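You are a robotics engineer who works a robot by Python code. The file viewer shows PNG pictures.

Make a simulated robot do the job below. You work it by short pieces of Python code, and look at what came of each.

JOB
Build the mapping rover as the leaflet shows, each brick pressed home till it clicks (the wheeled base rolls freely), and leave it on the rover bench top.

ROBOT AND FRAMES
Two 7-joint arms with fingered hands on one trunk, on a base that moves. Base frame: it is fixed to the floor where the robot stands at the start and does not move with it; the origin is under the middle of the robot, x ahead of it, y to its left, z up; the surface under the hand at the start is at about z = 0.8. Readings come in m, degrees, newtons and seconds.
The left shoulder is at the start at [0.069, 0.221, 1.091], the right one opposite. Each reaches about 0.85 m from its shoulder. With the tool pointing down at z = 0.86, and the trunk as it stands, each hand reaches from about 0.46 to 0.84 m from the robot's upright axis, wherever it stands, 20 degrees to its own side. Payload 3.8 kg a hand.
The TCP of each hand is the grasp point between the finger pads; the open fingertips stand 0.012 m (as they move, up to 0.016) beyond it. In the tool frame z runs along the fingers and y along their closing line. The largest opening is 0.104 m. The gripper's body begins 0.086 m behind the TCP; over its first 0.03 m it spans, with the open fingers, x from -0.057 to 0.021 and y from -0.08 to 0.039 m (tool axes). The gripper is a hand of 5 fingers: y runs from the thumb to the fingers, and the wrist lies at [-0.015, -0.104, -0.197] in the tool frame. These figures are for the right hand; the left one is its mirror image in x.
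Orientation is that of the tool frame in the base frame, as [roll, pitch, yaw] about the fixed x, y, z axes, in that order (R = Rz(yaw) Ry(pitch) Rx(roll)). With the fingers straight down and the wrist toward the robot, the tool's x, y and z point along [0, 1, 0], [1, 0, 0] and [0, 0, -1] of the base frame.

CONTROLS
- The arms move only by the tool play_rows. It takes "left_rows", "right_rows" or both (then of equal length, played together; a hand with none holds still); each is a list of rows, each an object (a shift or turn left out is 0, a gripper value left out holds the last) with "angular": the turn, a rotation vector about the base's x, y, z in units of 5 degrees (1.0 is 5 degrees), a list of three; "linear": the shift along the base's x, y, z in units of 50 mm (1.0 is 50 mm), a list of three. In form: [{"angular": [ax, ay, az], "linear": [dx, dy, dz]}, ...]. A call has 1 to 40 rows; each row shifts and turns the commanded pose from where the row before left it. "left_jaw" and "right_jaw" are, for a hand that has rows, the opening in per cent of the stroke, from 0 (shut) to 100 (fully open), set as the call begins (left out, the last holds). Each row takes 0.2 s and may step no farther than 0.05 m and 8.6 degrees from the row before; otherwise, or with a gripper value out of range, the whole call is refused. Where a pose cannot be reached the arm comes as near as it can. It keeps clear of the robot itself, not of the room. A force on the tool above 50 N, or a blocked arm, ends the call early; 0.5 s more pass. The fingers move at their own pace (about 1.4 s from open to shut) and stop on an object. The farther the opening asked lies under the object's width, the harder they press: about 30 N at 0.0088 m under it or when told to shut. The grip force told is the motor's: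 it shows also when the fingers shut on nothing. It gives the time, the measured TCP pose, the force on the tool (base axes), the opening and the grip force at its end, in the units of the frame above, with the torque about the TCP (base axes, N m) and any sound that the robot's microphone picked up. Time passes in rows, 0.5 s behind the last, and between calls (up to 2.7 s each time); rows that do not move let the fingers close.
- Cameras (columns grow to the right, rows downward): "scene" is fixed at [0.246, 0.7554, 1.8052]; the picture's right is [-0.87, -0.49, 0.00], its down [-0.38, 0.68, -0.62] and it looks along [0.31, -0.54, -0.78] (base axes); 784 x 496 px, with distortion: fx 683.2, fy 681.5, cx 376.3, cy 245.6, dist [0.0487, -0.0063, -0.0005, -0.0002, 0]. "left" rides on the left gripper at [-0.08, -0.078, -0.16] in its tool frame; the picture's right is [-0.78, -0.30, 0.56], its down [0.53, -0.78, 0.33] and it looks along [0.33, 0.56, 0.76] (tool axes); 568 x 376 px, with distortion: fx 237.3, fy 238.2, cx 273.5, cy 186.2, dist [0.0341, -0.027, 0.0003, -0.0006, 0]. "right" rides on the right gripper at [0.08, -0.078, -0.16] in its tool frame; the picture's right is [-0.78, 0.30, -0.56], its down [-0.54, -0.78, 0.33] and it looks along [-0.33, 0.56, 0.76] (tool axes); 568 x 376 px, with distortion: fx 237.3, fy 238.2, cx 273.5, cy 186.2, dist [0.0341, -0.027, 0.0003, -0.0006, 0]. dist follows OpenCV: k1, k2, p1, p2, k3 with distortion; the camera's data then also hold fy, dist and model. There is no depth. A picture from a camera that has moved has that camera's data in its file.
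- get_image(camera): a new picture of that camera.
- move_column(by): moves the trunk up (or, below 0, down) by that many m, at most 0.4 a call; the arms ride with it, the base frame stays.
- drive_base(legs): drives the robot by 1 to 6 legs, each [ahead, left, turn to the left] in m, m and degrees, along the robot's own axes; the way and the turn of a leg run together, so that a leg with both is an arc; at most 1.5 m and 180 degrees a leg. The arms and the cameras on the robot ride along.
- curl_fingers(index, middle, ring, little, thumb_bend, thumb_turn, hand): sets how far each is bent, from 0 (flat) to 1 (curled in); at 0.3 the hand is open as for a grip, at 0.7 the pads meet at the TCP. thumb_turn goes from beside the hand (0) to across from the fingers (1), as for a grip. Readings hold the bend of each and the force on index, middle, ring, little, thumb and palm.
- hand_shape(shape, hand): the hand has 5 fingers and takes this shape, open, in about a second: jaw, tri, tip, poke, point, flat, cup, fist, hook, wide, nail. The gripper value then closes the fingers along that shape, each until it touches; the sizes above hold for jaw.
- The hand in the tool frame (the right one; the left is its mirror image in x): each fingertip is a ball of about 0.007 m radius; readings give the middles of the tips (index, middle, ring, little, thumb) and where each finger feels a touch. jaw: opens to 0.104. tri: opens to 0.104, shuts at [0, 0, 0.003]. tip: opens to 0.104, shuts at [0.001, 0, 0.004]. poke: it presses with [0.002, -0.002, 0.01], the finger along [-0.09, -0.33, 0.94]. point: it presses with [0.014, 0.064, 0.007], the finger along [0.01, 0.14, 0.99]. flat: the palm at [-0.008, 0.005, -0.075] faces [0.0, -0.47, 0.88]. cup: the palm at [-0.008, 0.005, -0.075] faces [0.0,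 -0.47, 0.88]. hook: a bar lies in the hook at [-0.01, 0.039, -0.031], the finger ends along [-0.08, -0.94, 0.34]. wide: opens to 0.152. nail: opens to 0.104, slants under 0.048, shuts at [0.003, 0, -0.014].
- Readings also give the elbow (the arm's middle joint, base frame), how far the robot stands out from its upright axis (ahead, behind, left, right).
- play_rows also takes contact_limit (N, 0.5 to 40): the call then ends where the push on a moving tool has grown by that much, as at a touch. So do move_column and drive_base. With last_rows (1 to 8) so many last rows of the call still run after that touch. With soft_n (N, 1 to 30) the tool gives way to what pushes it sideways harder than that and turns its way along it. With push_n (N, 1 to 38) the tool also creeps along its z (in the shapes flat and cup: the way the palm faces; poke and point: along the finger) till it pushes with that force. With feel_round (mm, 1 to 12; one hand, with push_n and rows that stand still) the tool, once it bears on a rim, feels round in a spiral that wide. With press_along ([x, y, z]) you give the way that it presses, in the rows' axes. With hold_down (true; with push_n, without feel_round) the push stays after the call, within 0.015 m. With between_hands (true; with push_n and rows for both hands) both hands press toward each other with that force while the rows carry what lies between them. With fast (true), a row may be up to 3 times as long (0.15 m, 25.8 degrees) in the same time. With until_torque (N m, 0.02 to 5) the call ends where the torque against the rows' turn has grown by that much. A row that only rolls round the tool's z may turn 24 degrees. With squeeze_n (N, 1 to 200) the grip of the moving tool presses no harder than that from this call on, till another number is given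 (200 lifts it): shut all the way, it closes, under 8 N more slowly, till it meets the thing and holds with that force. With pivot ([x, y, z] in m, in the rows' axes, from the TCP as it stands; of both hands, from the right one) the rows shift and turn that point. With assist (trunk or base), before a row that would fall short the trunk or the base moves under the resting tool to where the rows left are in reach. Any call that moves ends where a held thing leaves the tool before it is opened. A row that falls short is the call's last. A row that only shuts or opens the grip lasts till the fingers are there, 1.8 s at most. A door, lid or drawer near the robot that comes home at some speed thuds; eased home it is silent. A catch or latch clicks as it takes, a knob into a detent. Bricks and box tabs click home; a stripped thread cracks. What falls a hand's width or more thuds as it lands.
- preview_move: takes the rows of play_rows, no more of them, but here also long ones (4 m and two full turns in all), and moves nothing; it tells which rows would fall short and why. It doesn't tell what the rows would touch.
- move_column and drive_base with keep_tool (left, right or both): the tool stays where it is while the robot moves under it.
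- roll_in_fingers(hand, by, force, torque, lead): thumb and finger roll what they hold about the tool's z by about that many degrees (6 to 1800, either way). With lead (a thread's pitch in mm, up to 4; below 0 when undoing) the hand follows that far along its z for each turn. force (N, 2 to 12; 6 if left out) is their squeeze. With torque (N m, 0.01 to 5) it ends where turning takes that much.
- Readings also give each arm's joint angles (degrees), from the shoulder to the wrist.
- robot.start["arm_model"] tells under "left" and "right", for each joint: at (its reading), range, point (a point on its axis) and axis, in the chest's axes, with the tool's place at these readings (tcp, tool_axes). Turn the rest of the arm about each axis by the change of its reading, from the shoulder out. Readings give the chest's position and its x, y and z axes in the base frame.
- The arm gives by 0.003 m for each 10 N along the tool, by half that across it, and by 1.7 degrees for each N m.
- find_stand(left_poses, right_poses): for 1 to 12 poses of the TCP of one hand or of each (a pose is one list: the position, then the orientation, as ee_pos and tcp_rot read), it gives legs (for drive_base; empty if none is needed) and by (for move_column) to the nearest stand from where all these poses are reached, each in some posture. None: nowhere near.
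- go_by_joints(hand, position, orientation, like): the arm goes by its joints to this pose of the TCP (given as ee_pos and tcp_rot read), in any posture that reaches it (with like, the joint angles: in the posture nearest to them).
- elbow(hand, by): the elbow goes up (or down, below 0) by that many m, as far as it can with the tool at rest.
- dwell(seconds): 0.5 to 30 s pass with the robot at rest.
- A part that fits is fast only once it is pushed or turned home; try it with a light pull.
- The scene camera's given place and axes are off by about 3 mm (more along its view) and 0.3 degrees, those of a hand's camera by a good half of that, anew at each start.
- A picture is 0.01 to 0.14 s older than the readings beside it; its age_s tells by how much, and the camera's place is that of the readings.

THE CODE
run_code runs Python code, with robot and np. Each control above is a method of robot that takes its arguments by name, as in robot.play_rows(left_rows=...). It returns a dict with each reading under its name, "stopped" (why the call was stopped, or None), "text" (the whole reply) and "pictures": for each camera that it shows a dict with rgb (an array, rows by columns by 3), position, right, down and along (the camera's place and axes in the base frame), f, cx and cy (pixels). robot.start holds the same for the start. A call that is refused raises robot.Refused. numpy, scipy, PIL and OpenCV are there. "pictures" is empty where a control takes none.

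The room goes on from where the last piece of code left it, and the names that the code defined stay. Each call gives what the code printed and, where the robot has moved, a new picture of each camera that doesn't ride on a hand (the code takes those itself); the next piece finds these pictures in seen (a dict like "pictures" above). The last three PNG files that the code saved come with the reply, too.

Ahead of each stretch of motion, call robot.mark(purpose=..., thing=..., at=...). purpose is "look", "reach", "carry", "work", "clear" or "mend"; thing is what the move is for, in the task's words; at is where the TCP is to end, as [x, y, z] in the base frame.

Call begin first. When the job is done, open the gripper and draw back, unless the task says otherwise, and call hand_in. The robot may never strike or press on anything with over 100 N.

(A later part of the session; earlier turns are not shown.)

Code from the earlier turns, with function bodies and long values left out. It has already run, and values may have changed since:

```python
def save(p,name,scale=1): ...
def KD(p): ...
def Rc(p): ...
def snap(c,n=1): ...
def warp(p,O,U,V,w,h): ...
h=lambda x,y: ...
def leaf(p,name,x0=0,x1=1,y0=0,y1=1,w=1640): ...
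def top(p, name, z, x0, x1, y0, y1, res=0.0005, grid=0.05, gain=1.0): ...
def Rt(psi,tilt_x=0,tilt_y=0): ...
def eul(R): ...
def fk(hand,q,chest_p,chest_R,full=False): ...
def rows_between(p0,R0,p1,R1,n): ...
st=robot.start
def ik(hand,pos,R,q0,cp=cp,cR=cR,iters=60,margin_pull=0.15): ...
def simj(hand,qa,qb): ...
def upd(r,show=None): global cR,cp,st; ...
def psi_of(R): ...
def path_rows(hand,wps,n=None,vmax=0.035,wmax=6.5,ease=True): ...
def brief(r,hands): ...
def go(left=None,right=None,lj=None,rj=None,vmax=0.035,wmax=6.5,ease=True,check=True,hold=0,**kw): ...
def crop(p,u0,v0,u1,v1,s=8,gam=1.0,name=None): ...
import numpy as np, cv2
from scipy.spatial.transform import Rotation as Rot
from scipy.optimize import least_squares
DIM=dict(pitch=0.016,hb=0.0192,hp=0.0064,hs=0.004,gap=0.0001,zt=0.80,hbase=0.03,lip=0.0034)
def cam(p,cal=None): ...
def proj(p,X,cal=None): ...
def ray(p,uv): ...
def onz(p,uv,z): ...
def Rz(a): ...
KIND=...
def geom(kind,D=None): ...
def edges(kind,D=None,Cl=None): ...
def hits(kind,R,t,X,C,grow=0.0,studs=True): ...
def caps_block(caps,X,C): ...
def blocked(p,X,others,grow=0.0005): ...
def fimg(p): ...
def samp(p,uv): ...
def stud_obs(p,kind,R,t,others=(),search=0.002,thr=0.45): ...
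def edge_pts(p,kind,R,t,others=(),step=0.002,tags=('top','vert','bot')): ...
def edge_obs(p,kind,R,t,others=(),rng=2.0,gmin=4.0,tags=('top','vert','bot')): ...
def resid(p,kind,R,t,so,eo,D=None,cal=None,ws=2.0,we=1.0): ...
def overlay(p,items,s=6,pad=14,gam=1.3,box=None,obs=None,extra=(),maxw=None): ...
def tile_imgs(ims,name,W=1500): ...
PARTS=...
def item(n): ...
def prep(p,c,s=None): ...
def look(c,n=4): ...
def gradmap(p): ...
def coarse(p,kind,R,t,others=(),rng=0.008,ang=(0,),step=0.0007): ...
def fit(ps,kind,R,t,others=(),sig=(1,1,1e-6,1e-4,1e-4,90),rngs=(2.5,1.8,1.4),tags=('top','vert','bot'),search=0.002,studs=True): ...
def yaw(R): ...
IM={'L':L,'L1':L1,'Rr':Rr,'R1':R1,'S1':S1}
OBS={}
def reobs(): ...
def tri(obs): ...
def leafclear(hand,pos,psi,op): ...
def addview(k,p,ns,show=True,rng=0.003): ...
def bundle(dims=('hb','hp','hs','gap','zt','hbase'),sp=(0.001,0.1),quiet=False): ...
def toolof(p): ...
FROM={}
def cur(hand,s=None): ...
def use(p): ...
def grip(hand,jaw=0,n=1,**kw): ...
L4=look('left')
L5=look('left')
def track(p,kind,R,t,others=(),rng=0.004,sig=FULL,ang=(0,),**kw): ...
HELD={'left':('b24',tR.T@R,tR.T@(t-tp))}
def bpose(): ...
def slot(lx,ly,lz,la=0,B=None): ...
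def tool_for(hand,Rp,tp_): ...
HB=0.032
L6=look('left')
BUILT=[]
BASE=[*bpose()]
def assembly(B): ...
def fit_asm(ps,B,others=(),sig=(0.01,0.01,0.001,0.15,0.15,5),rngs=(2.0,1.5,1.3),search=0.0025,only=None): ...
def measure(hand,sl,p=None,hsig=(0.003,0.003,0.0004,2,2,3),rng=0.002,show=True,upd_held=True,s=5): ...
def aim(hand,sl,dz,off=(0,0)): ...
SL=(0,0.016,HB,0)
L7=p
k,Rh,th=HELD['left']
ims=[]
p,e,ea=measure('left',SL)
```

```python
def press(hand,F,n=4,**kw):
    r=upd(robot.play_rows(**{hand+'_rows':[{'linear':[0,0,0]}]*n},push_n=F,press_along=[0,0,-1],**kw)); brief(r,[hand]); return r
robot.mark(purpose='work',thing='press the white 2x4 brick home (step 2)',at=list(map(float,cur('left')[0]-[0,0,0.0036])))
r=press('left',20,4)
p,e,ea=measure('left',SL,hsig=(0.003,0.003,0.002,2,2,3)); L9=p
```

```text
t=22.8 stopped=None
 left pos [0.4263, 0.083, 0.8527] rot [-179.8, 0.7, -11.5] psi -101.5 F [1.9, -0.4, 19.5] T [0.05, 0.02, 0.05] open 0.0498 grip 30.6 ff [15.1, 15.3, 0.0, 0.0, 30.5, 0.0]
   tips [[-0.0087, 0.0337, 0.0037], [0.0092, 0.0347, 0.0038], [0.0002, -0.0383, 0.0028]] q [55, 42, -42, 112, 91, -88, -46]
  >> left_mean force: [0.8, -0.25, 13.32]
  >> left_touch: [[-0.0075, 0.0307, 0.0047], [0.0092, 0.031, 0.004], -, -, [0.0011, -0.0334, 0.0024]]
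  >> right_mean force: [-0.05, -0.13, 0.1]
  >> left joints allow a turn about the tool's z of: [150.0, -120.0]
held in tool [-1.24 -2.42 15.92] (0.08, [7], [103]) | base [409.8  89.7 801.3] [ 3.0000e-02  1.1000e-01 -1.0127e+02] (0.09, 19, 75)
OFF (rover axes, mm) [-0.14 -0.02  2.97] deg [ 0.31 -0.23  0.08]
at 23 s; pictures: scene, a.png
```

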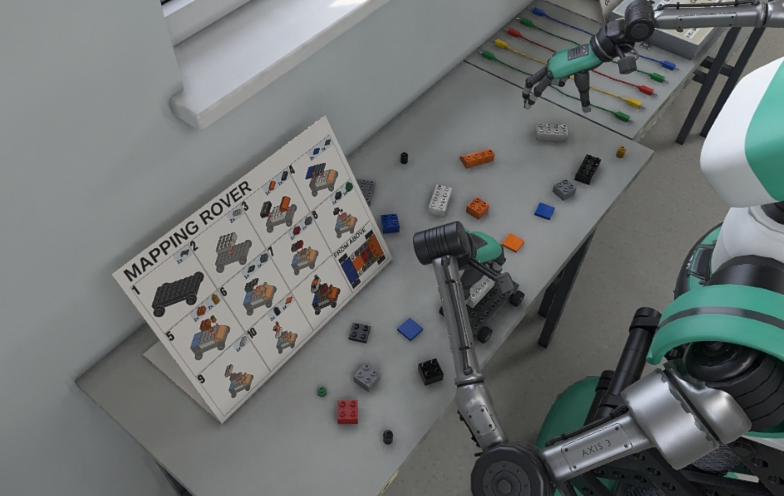

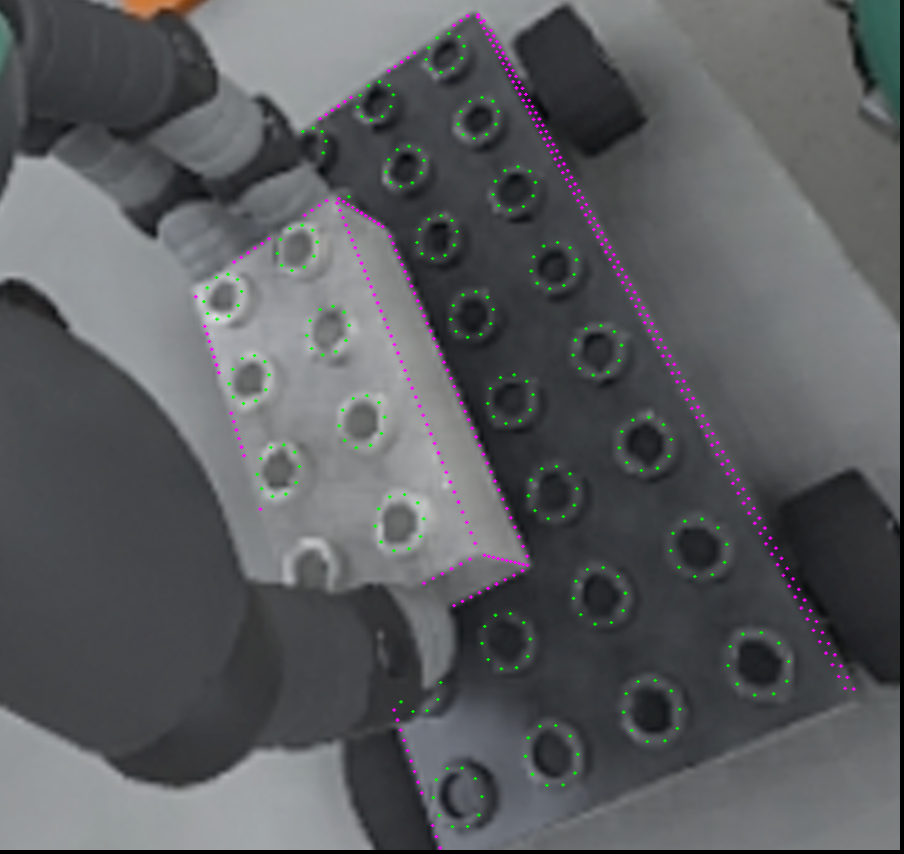

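```python
r=press('left',34,5)
p,e,ea=measure('left',SL,hsig=(0.003,0.003,0.002,2,2,3)); L10=p
```

```text
t=24.0 stopped=None
 left pos [0.4247, 0.0808, 0.8471] rot [179.7, 0.3, -11.5] psi -101.5 F [-1.4, 0.8, 33.4] T [-0.19, 0.07, 0.03] open 0.0502 grip 30.4 ff [18.6, 16.4, 0.1, 0.0, 31.5, 0.0]
   tips [[-0.007, 0.0335, 0.004], [0.0093, 0.0332, 0.0028], [0.002, -0.0386, 0.0029]] q [54, 42, -42, 111, 90, -87, -47]
  >> left_mean force: [-0.84, 0.12, 26.19]
  >> left_touch: [[-0.0092, 0.0316, 0.0061], [0.009, 0.0286, 0.0029], -, -, [0.0003, -0.0335, 0.0026]]
  >> right_mean force: [0.13, 0.16, -0.12]
  >> left joints allow a turn about the tool's z of: [150.0, -120.0]
  >> heard: click
held in tool [-1.44 -3.34 13.73] (0.08, [6], [101]) | base [409.6  87.8 801.8] [ 1.000e-01  5.000e-02 -1.013e+02] (0.06, 19, 75)
OFF (rover axes, mm) [ 0.08  0.05 -0.1 ] deg [ 0.23 -0.17 -0.08]
at 24 s; pictures: scene, a.png
```

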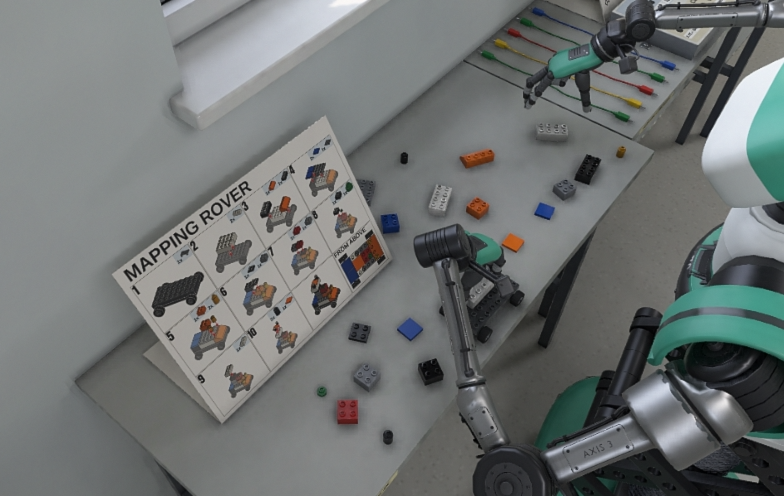

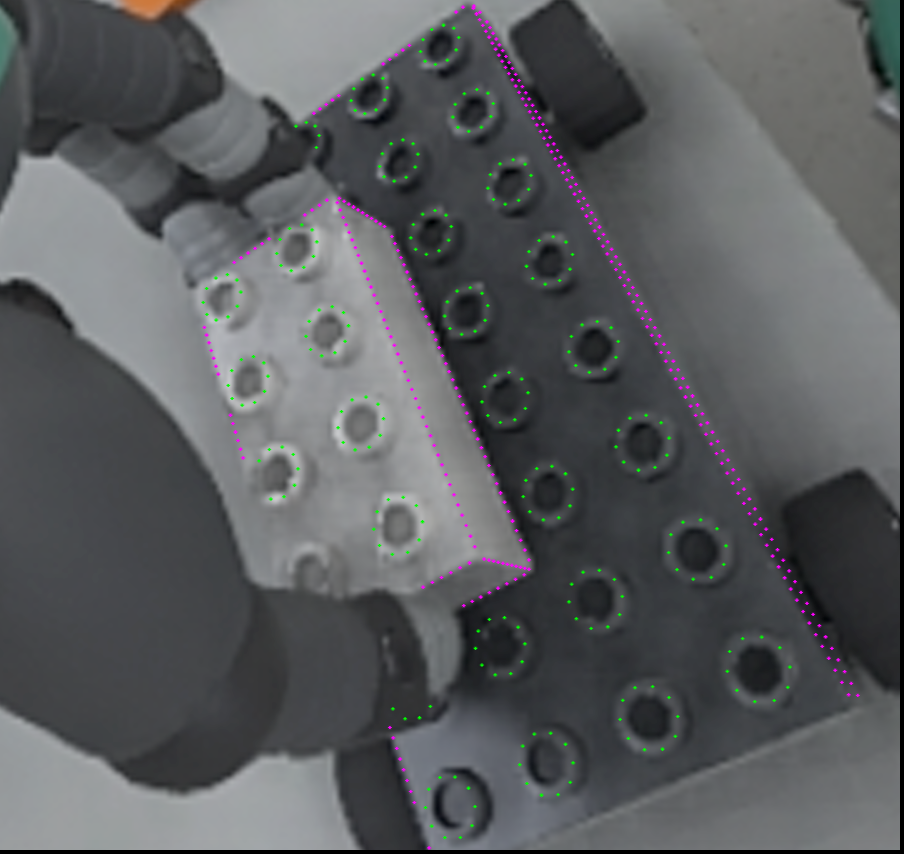

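```python
BUILT.append(('W1','b24',0,0.016,HB,0))
def release(hand,jaw,wps,up=0.03,vmax=0.03,wmax=6.5,**kw):
    p0,R0=cur(hand); pre=[[0,0,0.0005],[0,0,0.002],[0,0,0.006]]
    p1=p0+np.sum(pre,0); old=FROM.get(hand); FROM[hand]=(st['t'],(p1,R0))
    rows=[{'linear':[v/0.05 for v in d]} for d in pre]+path_rows(hand,[(p0+[0,0,up],R0)]+wps,None,vmax,wmax)
    FROM[hand]=(st['t'],(p0,R0))
    pv=robot.preview_move(**{hand+'_rows':rows})
    if 'every row is in reach' not in pv['text']: print(pv['text']); raise RuntimeError('reach')
    r=upd(robot.play_rows(**{hand+'_rows':rows,hand+'_jaw':float(jaw)},**kw)); brief(r,[hand]); return r
robot.mark(purpose='clear',thing='white 2x4 brick, now on the base',at=[0.50,0.215,0.885])
r=release('left',74,[([0.46,0.15,0.893],-103),([0.50,0.215,0.885],-105)])
R2=look('right')
R,t,O,q=track(R2,*item('W3'),sig=None); print(t,yaw(R),q); use(R2)
tgt=np.r_[t[:2],DIM['zt']+0.0198]
robot.mark(purpose='reach',thing='second white 2x4 brick (step 2)',at=list(map(float,tgt)))
r=go(right=[(tgt+[0,0,0.03],yaw(R)),(tgt,yaw(R))],rj=76,vmax=0.014,hold=1)
R3=look('right')
R,t,O,q=track(R3,'b24',R,t,sig=None); tp,tR=toolof(R3); print('in tool',np.round(tR.T@(t-tp)*1e3,1),yaw(R)-psi_of(tR),q)
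tile_imgs([overlay(R3,[('b24',R,t)],s=5,pad=40)],'a.png')
```

```text
t=27.7 stopped=None
 left pos [0.4988, 0.2166, 0.868] rot [-179.4, 0.8, -15.3] psi -105.3 F [0.8, 0.1, 0.2] T [0.0, -0.04, -0.03] open 0.0755 grip 0.0 ff [0.1, 0.1, 0.1, 0.1, 0.0, 0.0]
   tips [[-0.0087, 0.0462, 0.0042], [0.0092, 0.0467, 0.0039], [-0.0003, -0.0458, 0.0032]] q [61, 46, -36, 89, 98, -101, -70]
  >> left joints allow a turn about the tool's z of: [110.0, -220.0]
[ 0.45918434 -0.39214259  0.80216139] 23.835426969026557 (0.09, [8], [147])
t=29.4 stopped=None
 right pos [0.4601, -0.392, 0.821] rot [179.9, -0.1, 113.9] psi 23.9 F [0.6, -0.6, 0.3] T [0.03, 0.01, 0.0] open 0.0782 grip 0.1 ff [0.1, 0.1, 0.0, 0.0, 0.0, 0.1]
   tips [[0.0088, 0.0463, 0.0042], [-0.0092, 0.0458, 0.0043], [0.001, -0.0468, 0.0033]] q [48, 100, -54, 115, 97, -34, -10]
  >> right joints allow a turn about the tool's z of: [160.0, -170.0]
in tool [-0.4 -0.5 18.4] 0.07250221800508072 (0.09, [6], [104])
at 29 s; pictures: scene, a.png
```

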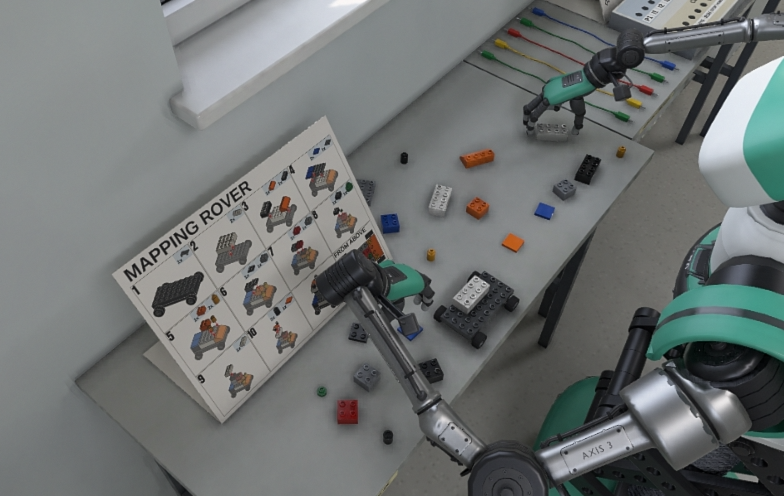

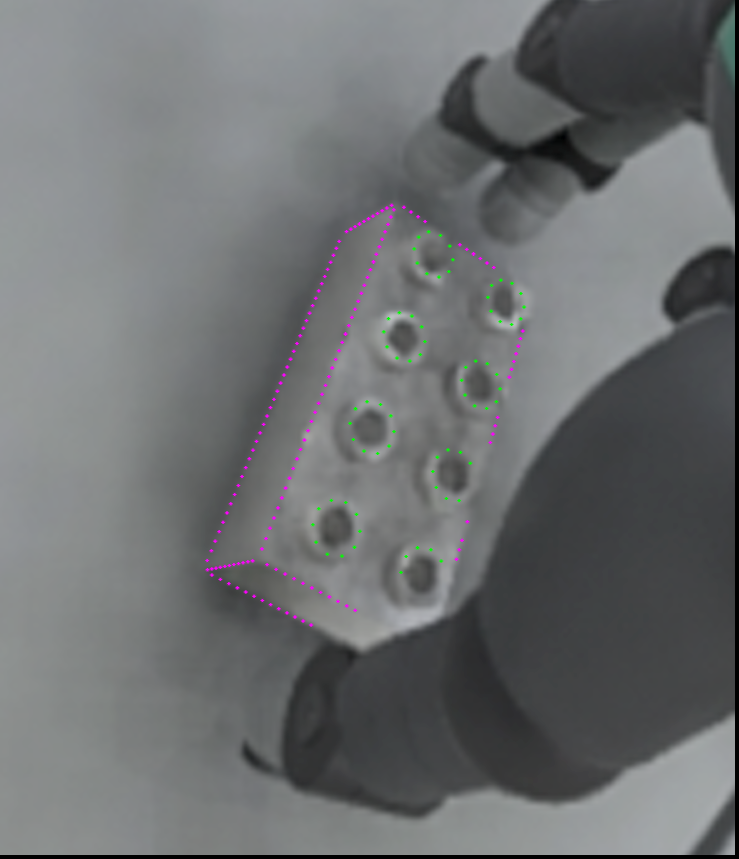

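```python
S4=look('scene'); L11=look('left')
Rb,tb=coarse(S4,'base',BASE[0],BASE[1],[a for a in assembly(BASE)[1:]],rng=0.016,ang=(-2,0,2),step=0.001)
B,q=fit_asm(S4,(Rb,tb)); print(B[1],eul(B[0]),q)
B2,q=fit_asm(L11,B); print(B2[1],eul(B2[0]),q)
tile_imgs([overlay(S4,assembly(B),s=6),overlay(L11,assembly(B2)+[item('tA')],s=1.6,box=(0,0,568,376))],'a.png',1800)
```

```text
[0.42322369 0.09990187 0.80210507] [ 1.32563657e-01  4.59170077e-02 -1.01853569e+02] (0.09, 0, 172)
[0.42434807 0.10206621 0.80344928] [ 1.24776571e-01  2.37728108e-02 -1.02583968e+02] (0.12, 0, 114)
at 29 s; pictures: a.png
```

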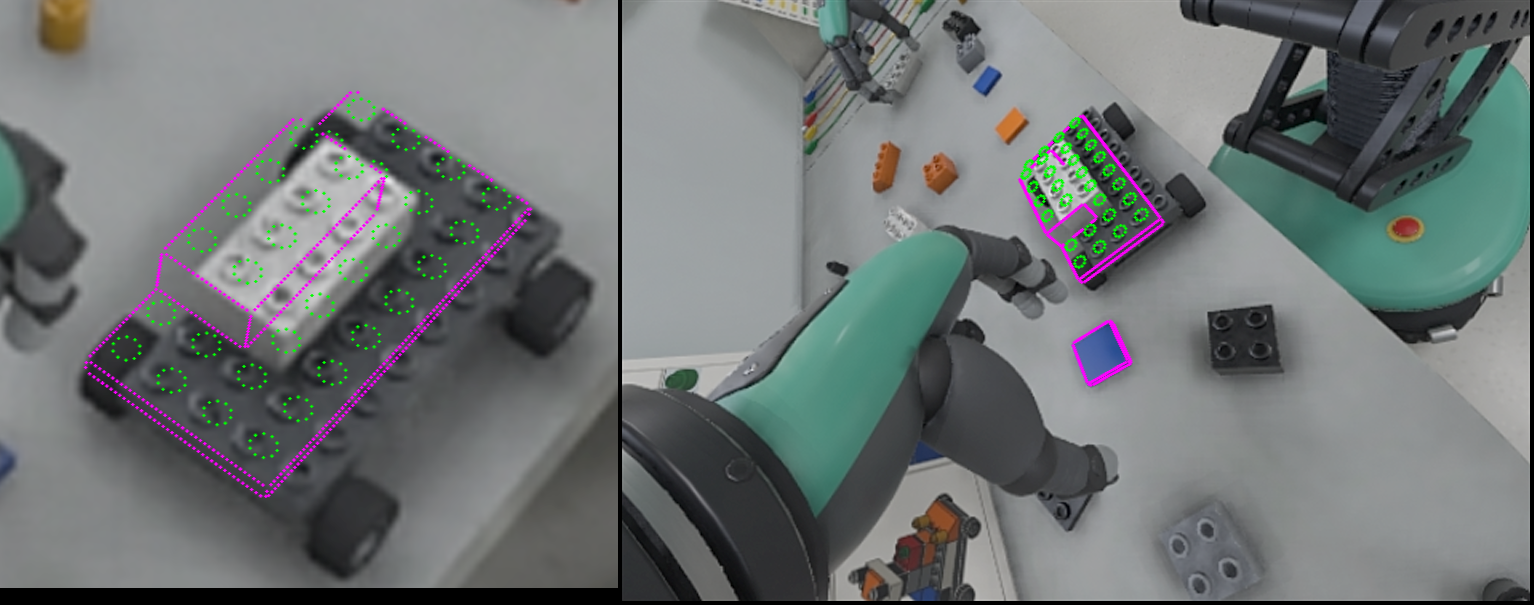

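```python
def coarse_asm(p,B,others=(),rx=0.03,ry=0.003,angs=(0,)):
    gx,gy=gradmap(p); best=(-1,B)
    dx,dy=[v.ravel() for v in np.meshgrid(np.arange(-rx,rx+1e-9,0.0007),np.arange(-ry,ry+1e-9,0.0007))]
    for a in angs:
        Ba=(Rz(a)@B[0],B[1]); D=np.c_[dx,dy,0*dx]@Ba[0].T; A=assembly(Ba); X=[];Tn=[];w=[]
        for i,(k,R,t) in enumerate(A):
            e=edge_pts(p,k,R,t,[a_ for j,a_ in enumerate(A) if j!=i]+list(others),step=0.003,tags=('top','vert'))
            if e is not None and len(e[0]): X.append(e[2]);Tn.append(e[3]);w.append(np.where(e[4],1,0.5))
        X,Tn,w=map(np.concatenate,(X,Tn,w))
        uv=proj(p,X); tn=proj(p,X+Tn*1e-4)-uv; tn/=np.linalg.norm(tn,axis=1,keepdims=True)
        U=proj(p,(X[None]+D[:,None]).reshape(-1,3)).reshape(len(D),len(X),2).astype(np.float32)
        f=lambda im:cv2.remap(im,U[...,0].copy(),U[...,1].copy(),cv2.INTER_LINEAR)
        gg=np.linalg.norm(-f(gx)*tn[None,:,1,None]+f(gy)*tn[None,:,0,None],axis=-1)
        sc=(np.sqrt(gg)*w).sum(1)/w.sum(); k=np.argmax(sc)
        if sc[k]>best[0]: best=(sc[k],(Ba[0],B[1]+D[k]))
    return best[1]
def find_base(p,rx=0.03,ry=0.003,others=(),s=5,setb=True):
    B=coarse_asm(p,(Rz(yaw(BASE[0])),np.r_[BASE[1][:2],DIM['zt']]),others,rx,ry,(-1,0,1)); B,q=fit_asm(p,B,others)
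    print(p['cam'],'base',np.round(B[1]*1e3,1),np.round(eul(B[0]),2),q,'moved',np.round(BASE[0].T@(B[1]-BASE[1])*1e3,1))
    if setb: BASE[:]=B
    return overlay(p,assembly(B),s=s,maxw=700,extra=others)
tile_imgs([find_base(S4),find_base(L11,0.004)],'a.png')
```

```text
scene base [411.8 102.4 802.4] [ 2.000e-02  0.000e+00 -1.014e+02] (0.05, 0, 208) moved [-14.7  -0.6   0.5]
left base [412.8 103.3 801.9] [ 2.0000e-02  2.0000e-02 -1.0148e+02] (0.07, 28, 173) moved [-1.1  0.7 -0.4]
at 29 s; pictures: a.png
```

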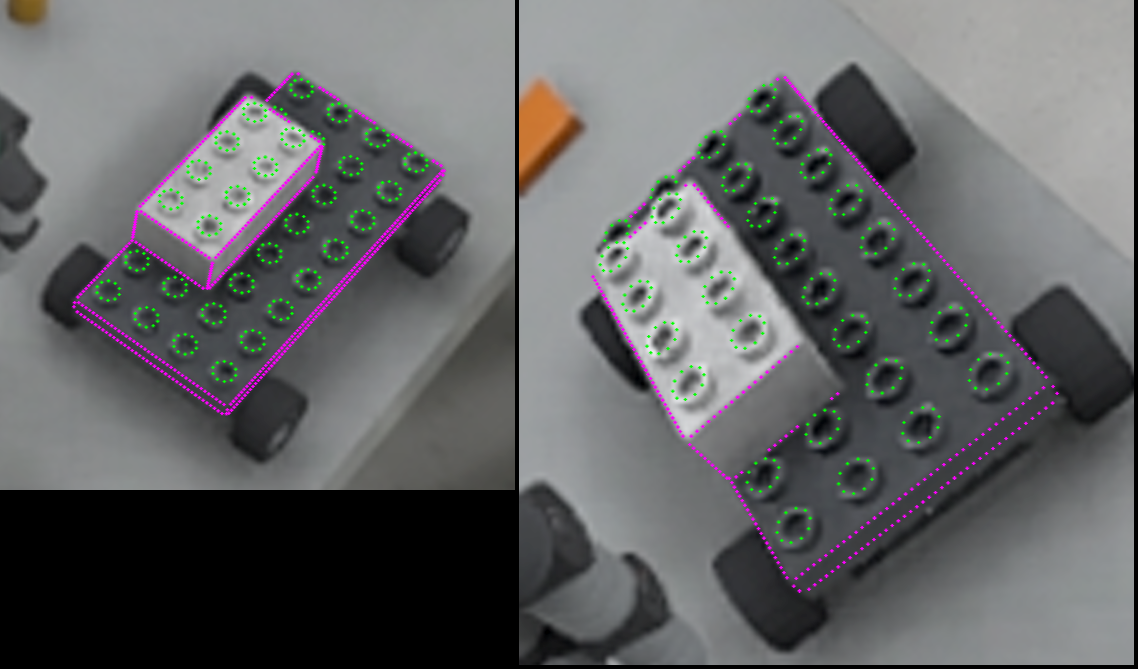

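```python
def closeon(hand,kind,R,t,jaw=0,**kw):
    r=grip(hand,jaw,**kw); p=look(hand)
    R,t,O,q=track(p,kind,R,t,sig=(0.003,0.003,0.0005,2,2,3)); tp,tR=toolof(p)
    HELD[hand]=(kind,tR.T@R,tR.T@(t-tp)); use(p)
    print('in tool',np.round(tR.T@(t-tp)*1e3,1),'part',np.round(eul(R),2),q)
    return p,overlay(p,[(kind,R,t)],s=5,pad=20)
def best_la(hand,sl,psi,sym):
    # pick the equivalent part yaw for which the tool's heading is nearest psi
    c=[]
    for a in range(0,360,sym):
        Rs,ts=slot(sl[0],sl[1],sl[2],sl[3]+a,B=BASE); c.append((abs((psi_of(tool_for(hand,Rs,ts)[1])-psi+180)%360-180),sl[3]+a))
    return (*sl[:3],min(c)[1])
R4,im0=closeon('right','b24',R,t)
SL=best_la('right',(0,-0.016,HB,0),78.5,180); print(SL)
pos,Rtool=aim('right',SL,0.0125,(0,-0.004)); p0,R0=cur('right')
robot.mark(purpose='carry',thing='second white 2x4 brick to the base (step 2)',at=list(map(float,aim('right',SL,0)[0])))
r=go(right=[(p0+[0,0.003,0.035],R0),([0.44,-0.28,0.895],40),([0.40,0.04,0.90],74),(pos+[0,0,0.018],Rtool),(pos,Rtool)],vmax=0.038,hold=1)
p,e,ea=measure('right',SL); R5=p
```

```text
t=30.7 stopped=None
 right pos [0.4601, -0.3921, 0.8213] rot [179.9, 0.0, 113.7] psi 23.7 F [0.2, 1.2, -0.9] T [0.02, 0.02, 0.02] open 0.0583 grip 30.1 ff [6.5, 6.7, 0.0, 0.0, 13.1, 0.1]
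   tips [[0.0095, 0.0362, 0.0043], [-0.0089, 0.0374, 0.004], [0.0001, -0.0363, 0.0035]] q [48, 100, -54, 115, 97, -34, -10]
  >> left_mean force: [-0.04, 0.09, -0.08]
  >> right_mean force: [-0.1, 0.0, -0.12]
  >> right_touch: [[0.009, 0.0316, 0.0037], [-0.0089, 0.0322, 0.0045], -, -, [0.0002, -0.0317, 0.0028]]
  >> right joints allow a turn about the tool's z of: [160.0, -170.0]
in tool [-1.  -0.2 19.3] part [-0.68  0.61 24.17] (0.08, [6], [87])
(0, -0.016, 0.032, 180)
t=35.2 stopped=None
 right pos [0.3929, 0.108, 0.8651] rot [179.2, -0.5, 168.2] psi 78.2 F [-0.1, 1.0, -0.2] T [0.01, 0.02, 0.01] open 0.05 grip 29.5 ff [15.5, 14.4, 0.0, 0.1, 30.0, 0.0]
   tips [[0.0084, 0.0365, 0.0035], [-0.0092, 0.0353, 0.0033], [0.0001, -0.0361, 0.0031]] q [70, 22, -66, 114, 64, -73, 4]
  >> right_touch: [[0.0077, 0.0321, 0.0039], [-0.0092, 0.0321, 0.0042], -, -, [0.0, -0.0312, 0.0034]]
  >> right joints allow a turn about the tool's z of: [160.0, -170.0]
held in tool [-0.69  0.94 19.34] (0.11, [6], [86]) | base [414.  102.6 801.1] [  -0.12    0.55 -102.42] (0.1, 6, 62)
OFF (rover axes, mm) [-2.66 -5.17 14.02] deg [-0.64  0.75  0.27]
at 35 s; pictures: scene, a.png
```

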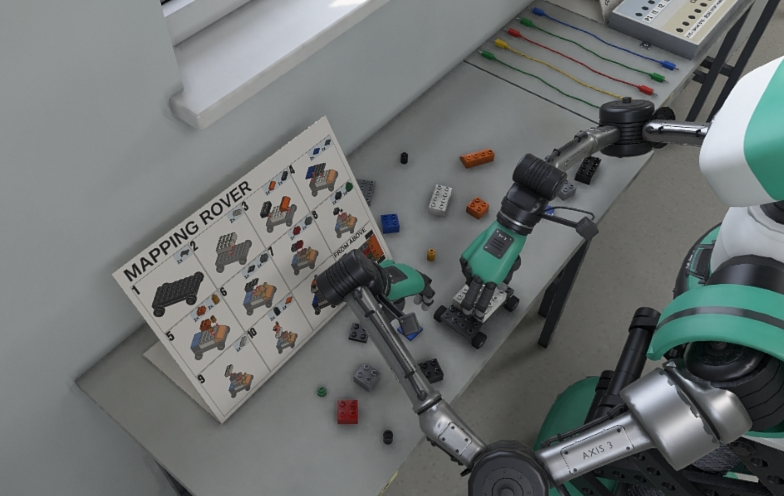

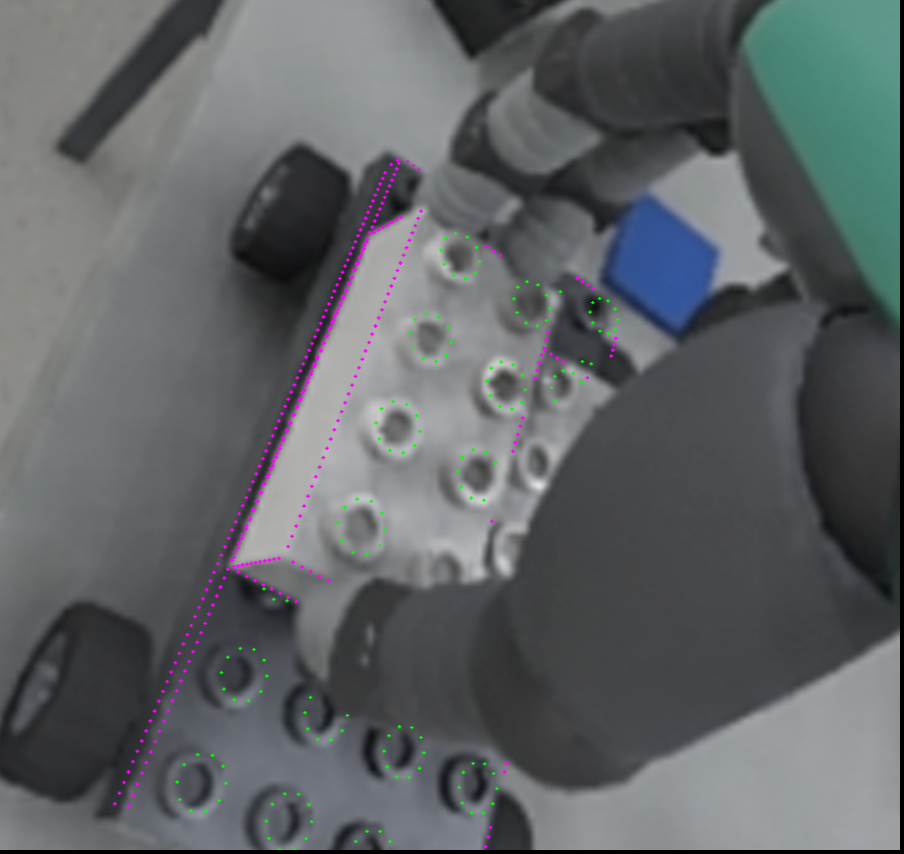

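```python
def measure(hand,sl,ps=None,both=True,zs=0.0006,ts=1.5,rng=0.002,rx=0.005,show=True,s=5,scene=False):
    oh='left' if hand=='right' else 'right'
    ps=ps or ([look(hand)]+([look(oh)] if both else [])+([look('scene')] if scene else []))
    p=ps[0]; tp,tR=toolof(p); k,Rh,th=HELD[hand]; rnd=KIND[k][3]=='round'
    Rw0,tw0=tR@Rh,tp+tR@th; Rw,tw=Rw0,tw0
    if rng: Rw,tw,_,_=track(p,k,Rw,tw,rng=rng,sig=(0.003,0.003,zs,ts,ts,3))
    B0=(Rz(yaw(BASE[0])),np.r_[BASE[1][:2],DIM['zt']]); Bs=[]
    for q in ps:
        B=coarse_asm(q,B0,[(k,Rw,tw)],rx,0.004); B,_=fit_asm(q,B,[(k,Rw,tw)]); Bs.append(B)
    Rr_,tr_=Bs[0][0].T@Rw,Bs[0][0].T@(tw-Bs[0][1])
    rv=lambda v:Rot.from_rotvec(v,degrees=True).as_matrix()
    def un(x):
        BB=[(rv(x[9+6*i:12+6*i])@B[0],B[1]+x[6+6*i:9+6*i]*1e-3) for i,B in enumerate(Bs)]
        R_,t_=rv(x[3:6])@Rr_,tr_+x[:3]*1e-3
        return BB,[(B[0]@R_,B[1]+B[0]@t_) for B in BB]
    x=np.zeros(6+6*len(ps))
    for rg in (2.2,1.6,1.3):
        BB,WW=un(x); O=[]
        for j,q in enumerate(ps):
            A=assembly(BB[j])+[(k,*WW[j])]
            for i,a in enumerate(A):
                oth=[b for m,b in enumerate(A) if m!=i]; last=i==len(A)-1
                O.append((j,i,stud_obs(q,*a,oth,0.002) if q['cam']!='scene' else [],edge_obs(q,*a,oth,rg,tags=('top','vert','bot') if last else ('top','vert'))))
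        def f(x):
            BB,WW=un(x); AA=[assembly(BB[j])+[(k,*WW[j])] for j in range(len(ps))]
            r=[resid(ps[j],*AA[j][i],so,eo,we=0.7) for j,i,so,eo in O]
            for B in BB: r.append(0.4*np.r_[(B[1][2]-DIM['zt'])/0.0009,np.degrees(B[0][:2,2])/0.15,(B[1][:2]-BB[0][1][:2])/0.003,(yaw(B[0])-yaw(BB[0][0]))/0.3])
            d=Rot.from_matrix(WW[0][0]@Rw0.T).as_rotvec(degrees=True)
            r.append(0.4*np.r_[(WW[0][1]-tw0)/[0.003,0.003,zs],d/[ts,ts,0.01 if rnd else 4]])
            return np.concatenate(r)
        sol=least_squares(f,x,loss='cauchy',f_scale=0.4); x=sol.x
    sd=np.sqrt(np.diag(np.linalg.inv(sol.jac.T@sol.jac)))[:6]*0.4
    BB,WW=un(x); B=BB[0]; Rw,tw=WW[0]; BASE[:]=B; HELD[hand]=(k,tR.T@Rw,tR.T@(tw-tp))
    Rs,ts_=slot(*sl,B=B); e=B[0].T@(tw-ts_); ea=B[0].T@Rot.from_matrix(Rw@Rs.T).as_rotvec(degrees=True)
    if rnd: ea=B[0].T@np.degrees(np.cross(Rs[:,2],Rw[:,2]))
    n=len(BUILT)+1
    print('held in tool',np.round(tR.T@(tw-tp)*1e3,2),'obs',[(len(o[2]),0 if o[3] is None else len(o[3]['idx'])) for o in O if o[1]==n],'| base',[np.round(b[1]*1e3,1).tolist() for b in BB],np.round(eul(B[0]),2))
    print('OFF (rover axes, mm)',np.round(e*1e3,2),'deg',np.round(ea,2),'sd',np.round(sd,2))
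    use(p)
    if show:
        ims=[]
        for j,q in enumerate(ps):
            uv=proj(q,WW[j][1])[0]; d=np.linalg.norm(WW[j][1]-q['position']); hw=0.056*q['f']/d
            ims.append(overlay(q,assembly(BB[j])+[(k,*WW[j])],s=360/hw,box=(int(uv[0]-hw),int(uv[1]-hw),int(uv[0]+hw),int(uv[1]+hw))))
        tile_imgs(ims,'a.png')
    return ps,e,ea
BASE[:]=(Rz(-101.45),np.array([0.4125,0.103,DIM['zt']]))
ps,e,ea=measure('right',SL)
```

```text
held in tool [-0.67  0.83 19.24] obs [(6, 84), (0, 11)] | base [[414.1, 102.7, 800.8], [412.9, 103.5, 802.1]] [  -0.15    0.68 -102.26]
OFF (rover axes, mm) [-2.57 -5.26 14.32] deg [-0.44  0.41  0.03] sd [0.24 0.25 0.34 0.4  0.57 0.32]
at 35 s; pictures: a.png
```

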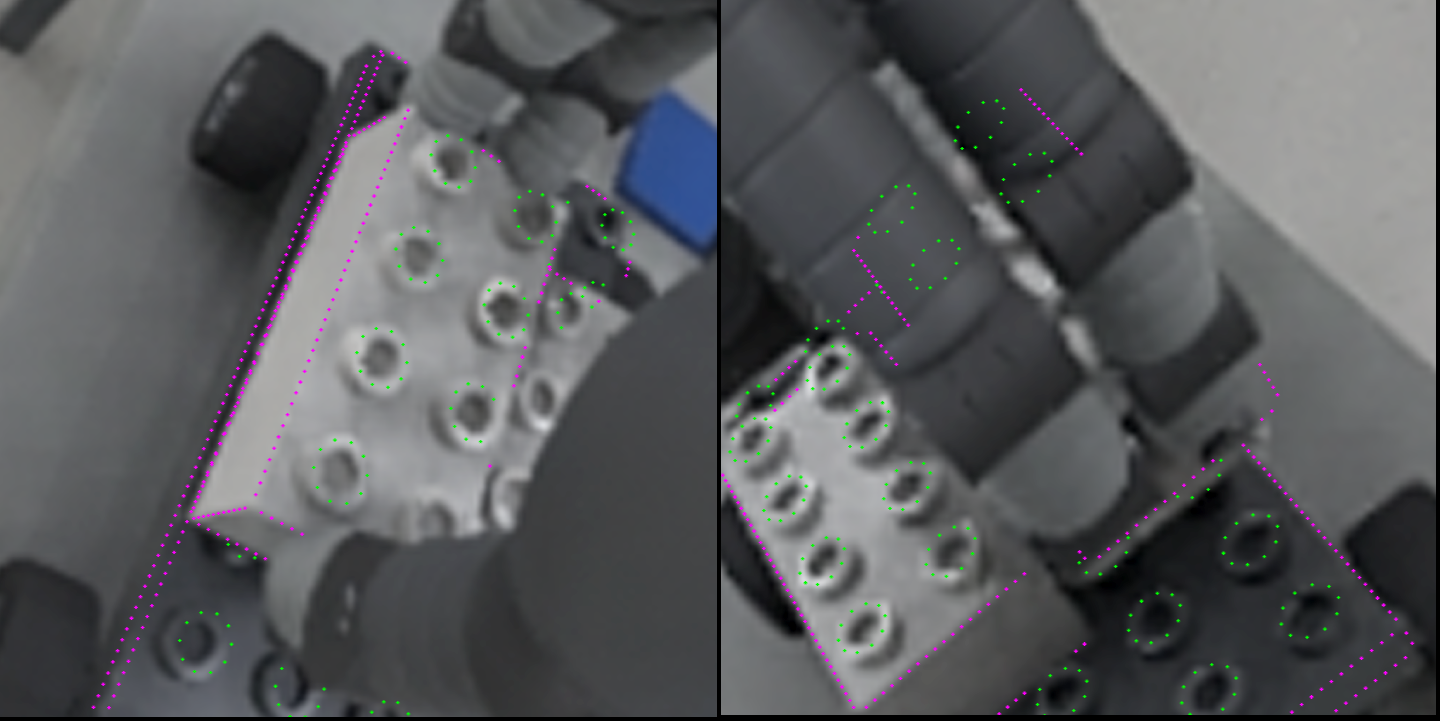

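```python
p=ps[0]; tp,tR=toolof(p); k,Rh,th=HELD['right']; Rw,tw=tR@Rh,tp+tR@th
B=(Rz(-101.5),np.array([0.4115,0.103,DIM['zt']]))
A=assembly(B)+[(k,Rw,tw)]
u0,v0=165,150; s=6
im=np.ascontiguousarray(crop(p,u0,v0,330,376,s,1.6))
for i,a in enumerate(A[:2]):
    oth=[b for m,b in enumerate(A) if m!=i]
    so=stud_obs(p,*a,oth,0.003); eo=edge_obs(p,*a,oth,2.2)
    for o in so:
        X=onz(p,o[1],(a[2]+a[1]@geom(a[0])[0][o[0]])[2])[0]; print(i,o[0],np.round(B[0].T@(X-a[2]-a[1]@geom(a[0])[0][o[0]])*1e3,2),round(o[2],2))
        cv2.drawMarker(im,tuple(np.round((o[1]-[u0,v0])*s).astype(int).tolist()),(0,255,0),cv2.MARKER_CROSS,10,1)
    if eo is not None:
        for q in eo['uv']: cv2.circle(im,tuple(np.round((q-[u0,v0])*s).astype(int).tolist()),1,(255,0,255),-1)
tile_imgs([im],'a.png')
```

```text
0 3 [ 0.32 -0.03  0.  ] 0.74
0 24 [0.52 0.4  0.  ] 0.57
0 27 [-0.06  0.54  0.  ] 0.62
0 28 [0.41 0.69 0.  ] 0.69
0 29 [0.19 1.33 0.  ] 0.66
0 30 [0.52 0.87 0.  ] 0.64
0 31 [0.62 0.58 0.  ] 0.64
at 35 s; pictures: a.png
```

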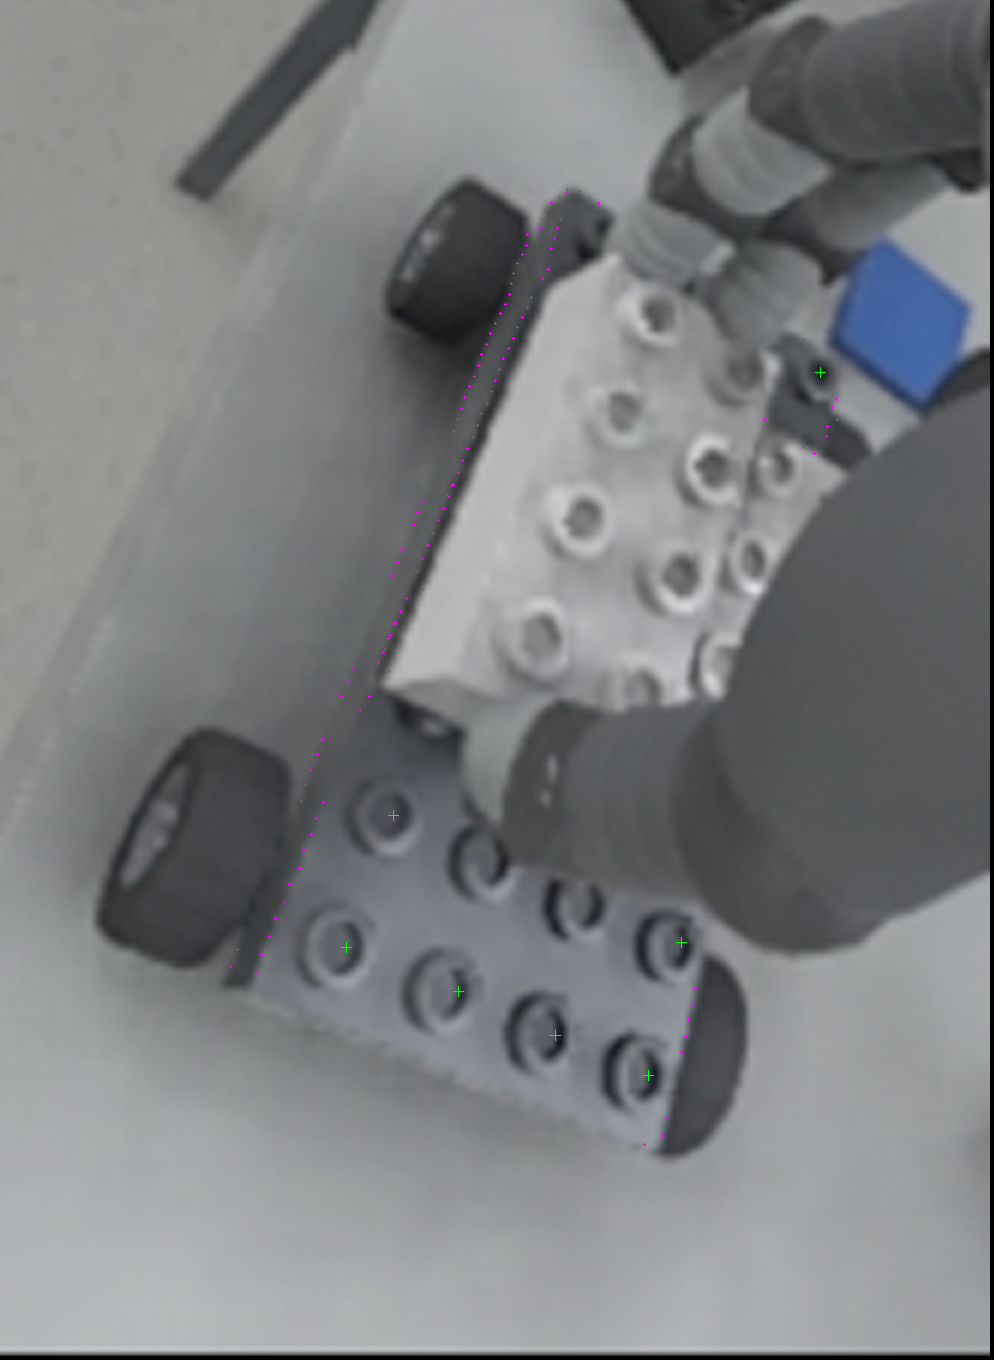

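```python
src3=r'''
STUD=dict(ri=0.0032,ro=0.0047,h=0.0045)
def stud_obs(p,kind,R,t,others=(),search=0.002,thr=0.45):
    st=geom(kind)[0]; out=[]; C=cam(p)[0]
    res=0.0003; m=int(0.0082/res); n=m+int(search/res)+1
    g=np.mgrid[-n:n+1,-n:n+1]*res; gy,gx=np.mgrid[-m:m+1,-m:m+1]*res; rr=np.hypot(gx,gy); ri,ro=STUD['ri'],STUD['ro']
    sm=lambda d:np.clip(0.5-d/res,0,1)
    for i,s in enumerate(st):
        X=t+R@s; ring=X+np.array([[.0045,0,0],[-.0045,0,0],[0,.0045,0],[0,-.0045,0],[0,0,0]])@R.T
        if blocked(p,ring+R[:,2]*0.0003,others,0.0).any(): continue
        v=(C-X)@R; sh=v[:2]/v[2]*STUD['h']
        u0=proj(p,[X,X+R[:,0]*1e-3,X+R[:,1]*1e-3]); J=np.linalg.inv((u0[1:]-u0[0]).T/1e-3); Cov=J@J.T*0.55**2/res**2
        kk=np.mgrid[-7:8,-7:8]; kk=np.stack([kk[1],kk[0]],-1); K=np.exp(-0.5*np.einsum('abi,ij,abj->ab',kk,np.linalg.inv(Cov),kk)); K/=K.sum()
        f=np.clip((gx*sh[0]+gy*sh[1])/(sh@sh+1e-12),0,1); dc=np.hypot(gx-f*sh[0],gy-f*sh[1])
        hole=sm(rr-ri); disc=sm(rr-ro); floor=hole*sm(np.hypot(gx-sh[0],gy-sh[1])-ri); wall=np.clip(sm(dc-ro)-disc,0,1)
        M=(rr<0.0056)
        Bs=np.stack([np.ones_like(rr)]+[cv2.filter2D(b,-1,K) for b in (disc-hole,hole-floor,floor,wall)],-1)[M]
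        U,S_,_=np.linalg.svd(Bs[:,1:]-Bs[:,1:].mean(0),full_matrices=False); U=U[:,S_>0.06*S_[0]]
        G=X+g[1][...,None]*R[:,0]+g[0][...,None]*R[:,1]
        I=samp(p,proj(p,G.reshape(-1,3)).reshape(2*n+1,2*n+1,2)).mean(-1).astype(np.float32); I-=I.mean()
        cc=lambda I,T:cv2.matchTemplate(I,T.astype(np.float32),cv2.TM_CCORR)
        ex=0
        for u in U.T:
            T=np.zeros_like(rr); T[M]=u; ex=ex+cc(I,T)**2
        c=ex/(cc(I*I,M)-cc(I,M)**2/M.sum()+1e-3)
        a,b=np.unravel_index(np.argmax(c),c.shape)
        if c[a,b]<thr or a in(0,c.shape[0]-1) or b in(0,c.shape[1]-1): continue
        da=0.5*(c[a-1,b]-c[a+1,b])/(c[a-1,b]-2*c[a,b]+c[a+1,b]); db=0.5*(c[a,b-1]-c[a,b+1])/(c[a,b-1]-2*c[a,b]+c[a,b+1])
        Y=X+R[:,0]*(b+db-(n-m))*res+R[:,1]*(a+da-(n-m))*res
        out.append((i,proj(p,Y)[0],c[a,b]))
    return out
'''
open('vis3.py','w').write(src3); exec(src3)
tests=[('L1','base'),('L2','base'),('L3','base'),('R1','K24'),('R1','W3'),('L1','O22'),('L3','W1b')]
for ri in (0.0028,0.0030,0.0032,0.0034):
    row=[]
    for ro in (0.0044,0.0046,0.0048,0.005):
        STUD.update(ri=ri,ro=ro)
        row.append(np.mean([o[2] for k_,n in tests for o in stud_obs(IM[k_],PARTS[n][0],*OBS[k_,n][1:],(),0.002,0.1)]))
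    print(ri,np.round(row,3))
```

```text
0.0028 [0.721 0.747 0.752 0.738]
0.003 [0.759 0.781 0.778 0.757]
0.0032 [0.764 0.777 0.767 0.741]
0.0034 [0.749 0.751 0.737 0.709]
at 35 s; pictures: none, as the robot has not moved
```

```python
STUD.update(ri=0.0031,ro=0.0047)
PARTS['base2']=['base',0.4125,0.103,-101.45]
ims=addview('R2',R2,['W3','slope','K24','GB','O22','rB'])+addview('R3',R3,['W3','slope','K24','GB','rB'])+addview('L4',L4,['W1b','aA','tA','blue','W2'])
ims+=addview('L11',L11,['tA','K22','GA','tO','O22','tB','slope','GB','K24'])+addview('R5',ps[0],['tA','K22'])
tile_imgs(ims,'b.png')
reobs(); bundle(sp=(0.0007,0.12),quiet=True)
```

```text
R2 W3 [-0.8  0.1] 0.1 (0.1, [8], [145])
R2 slope [-1.  -0.7] -0.1 (0.15, [4], [153])
R2 K24 [-0.4 -0.1] -0.2 (0.26, [7], [88])
R2 GB [-0.4 -0.6] 0.1 (0.08, [2], [43])
R2 O22 [-0.8 -0.9] -0.3 (0.1, [2], [80])
R2 rB [-1.7 -0.9] 0.0 (0.27, [1], [35])
R3 W3 [-0.1 -0.2] 0.1 (0.08, [6], [104])
R3 slope [-0.9 -0.8] -0.1 (0.08, [4], [144])
R3 K24 [ 0.2 -0.5] 0.1 (0.37, [7], [78])
R3 GB [-0.2 -1.1] 1.5 (0.15, [2], [32])
R3 rB [-1.3 -0.5] 0.0 (0.09, [0], [12])
L4 W1b [ 1.5 -0. ] 0.1 (0.1, [7], [115])
L4 aA [1.3 0.5] -0.0 (0.2, [1], [36])
L4 tA [1.5 0.1] -0.2 (0.15, [0], [58])
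L4 blue [0.7 0.6] 0.5 (0.09, [4], [59])
L4 W2 [0.9 1.6] 0.4 (0.14, [4], [65])
L11 tA [0.9 0.7] -0.0 (0.09, [0], [87])
L11 K22 [1.2 1.2] 0.3 (0.11, [4], [72])
L11 GA [-2.4  1.1] -0.8 (0.14, [0], [44])
L11 tO [1. 1.] 0.1 (0.09, [0], [72])
L11 O22 [0.5 0.9] 0.9 (0.1, [4], [89])
L11 tB [0.6 0.6] -0.9 (0.03, [0], [58])
L11 slope [0.4 0.6] -0.2 (0.12, [3], [115])
L11 GB [0.5 0.8] 0.3 (0.12, [1], [90])
L11 K24 [0.5 0.3] -0.2 (0.1, [0], [103])
R5 tA [-0.6  0.4] -0.1 (0.08, [0], [45])
R5 K22 [-0.3  0.7] 1.1 (0.13, [3], [50])
left [ 0.21 -0.82  0.21  0.12 -0.27 -0.09] [0.76 0.63 0.91 0.07 0.06 0.08]
right [-0.74 -2.25  0.41  0.1   0.01 -0.14] [0.86 0.75 0.95 0.07 0.07 0.08]
scene [-1.42 -0.67 -2.75  0.01 -0.24  0.15] [1.4  1.3  1.23 0.05 0.07 0.07]
hb 18.54 +- 0.06; hp 5.76 +- 0.07; hs 4.43 +- 0.04; gap 0.33 +- 0.01; zt 801.92 +- 1.13; hbase 31.51 +- 0.14;
at 35 s; pictures: b.png
```

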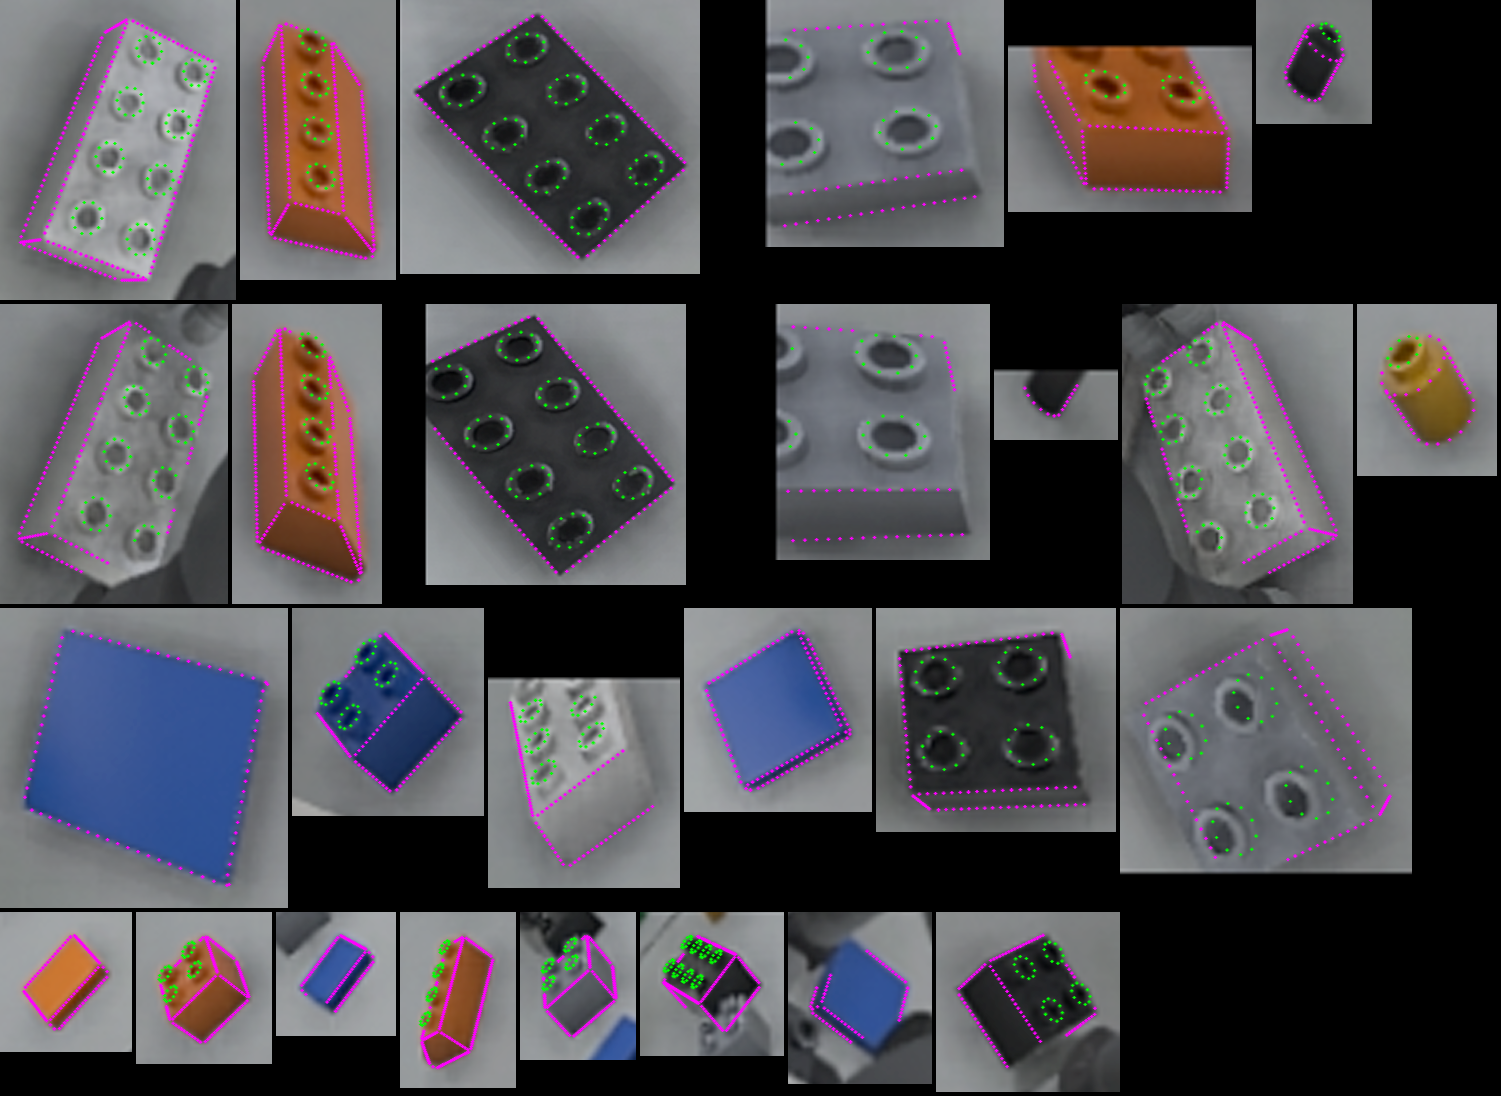

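```python
BASE[:]=(Rz(-101.45),np.array([0.4125,0.103,DIM['zt']]))
ps,e,ea=measure('right',SL,ps)
```

```text
held in tool [-0.5   0.26 18.58] obs [(6, 87), (1, 12)] | base [[413.8, 102.3, 801.4], [412.2, 103.2, 801.9]] [  -0.2     0.97 -102.66]
OFF (rover axes, mm) [-2.53 -5.24 14.4 ] deg [-0.89  0.19  0.28] sd [0.25 0.21 0.25 0.44 0.49 0.3 ]
at 35 s; pictures: a.png
```

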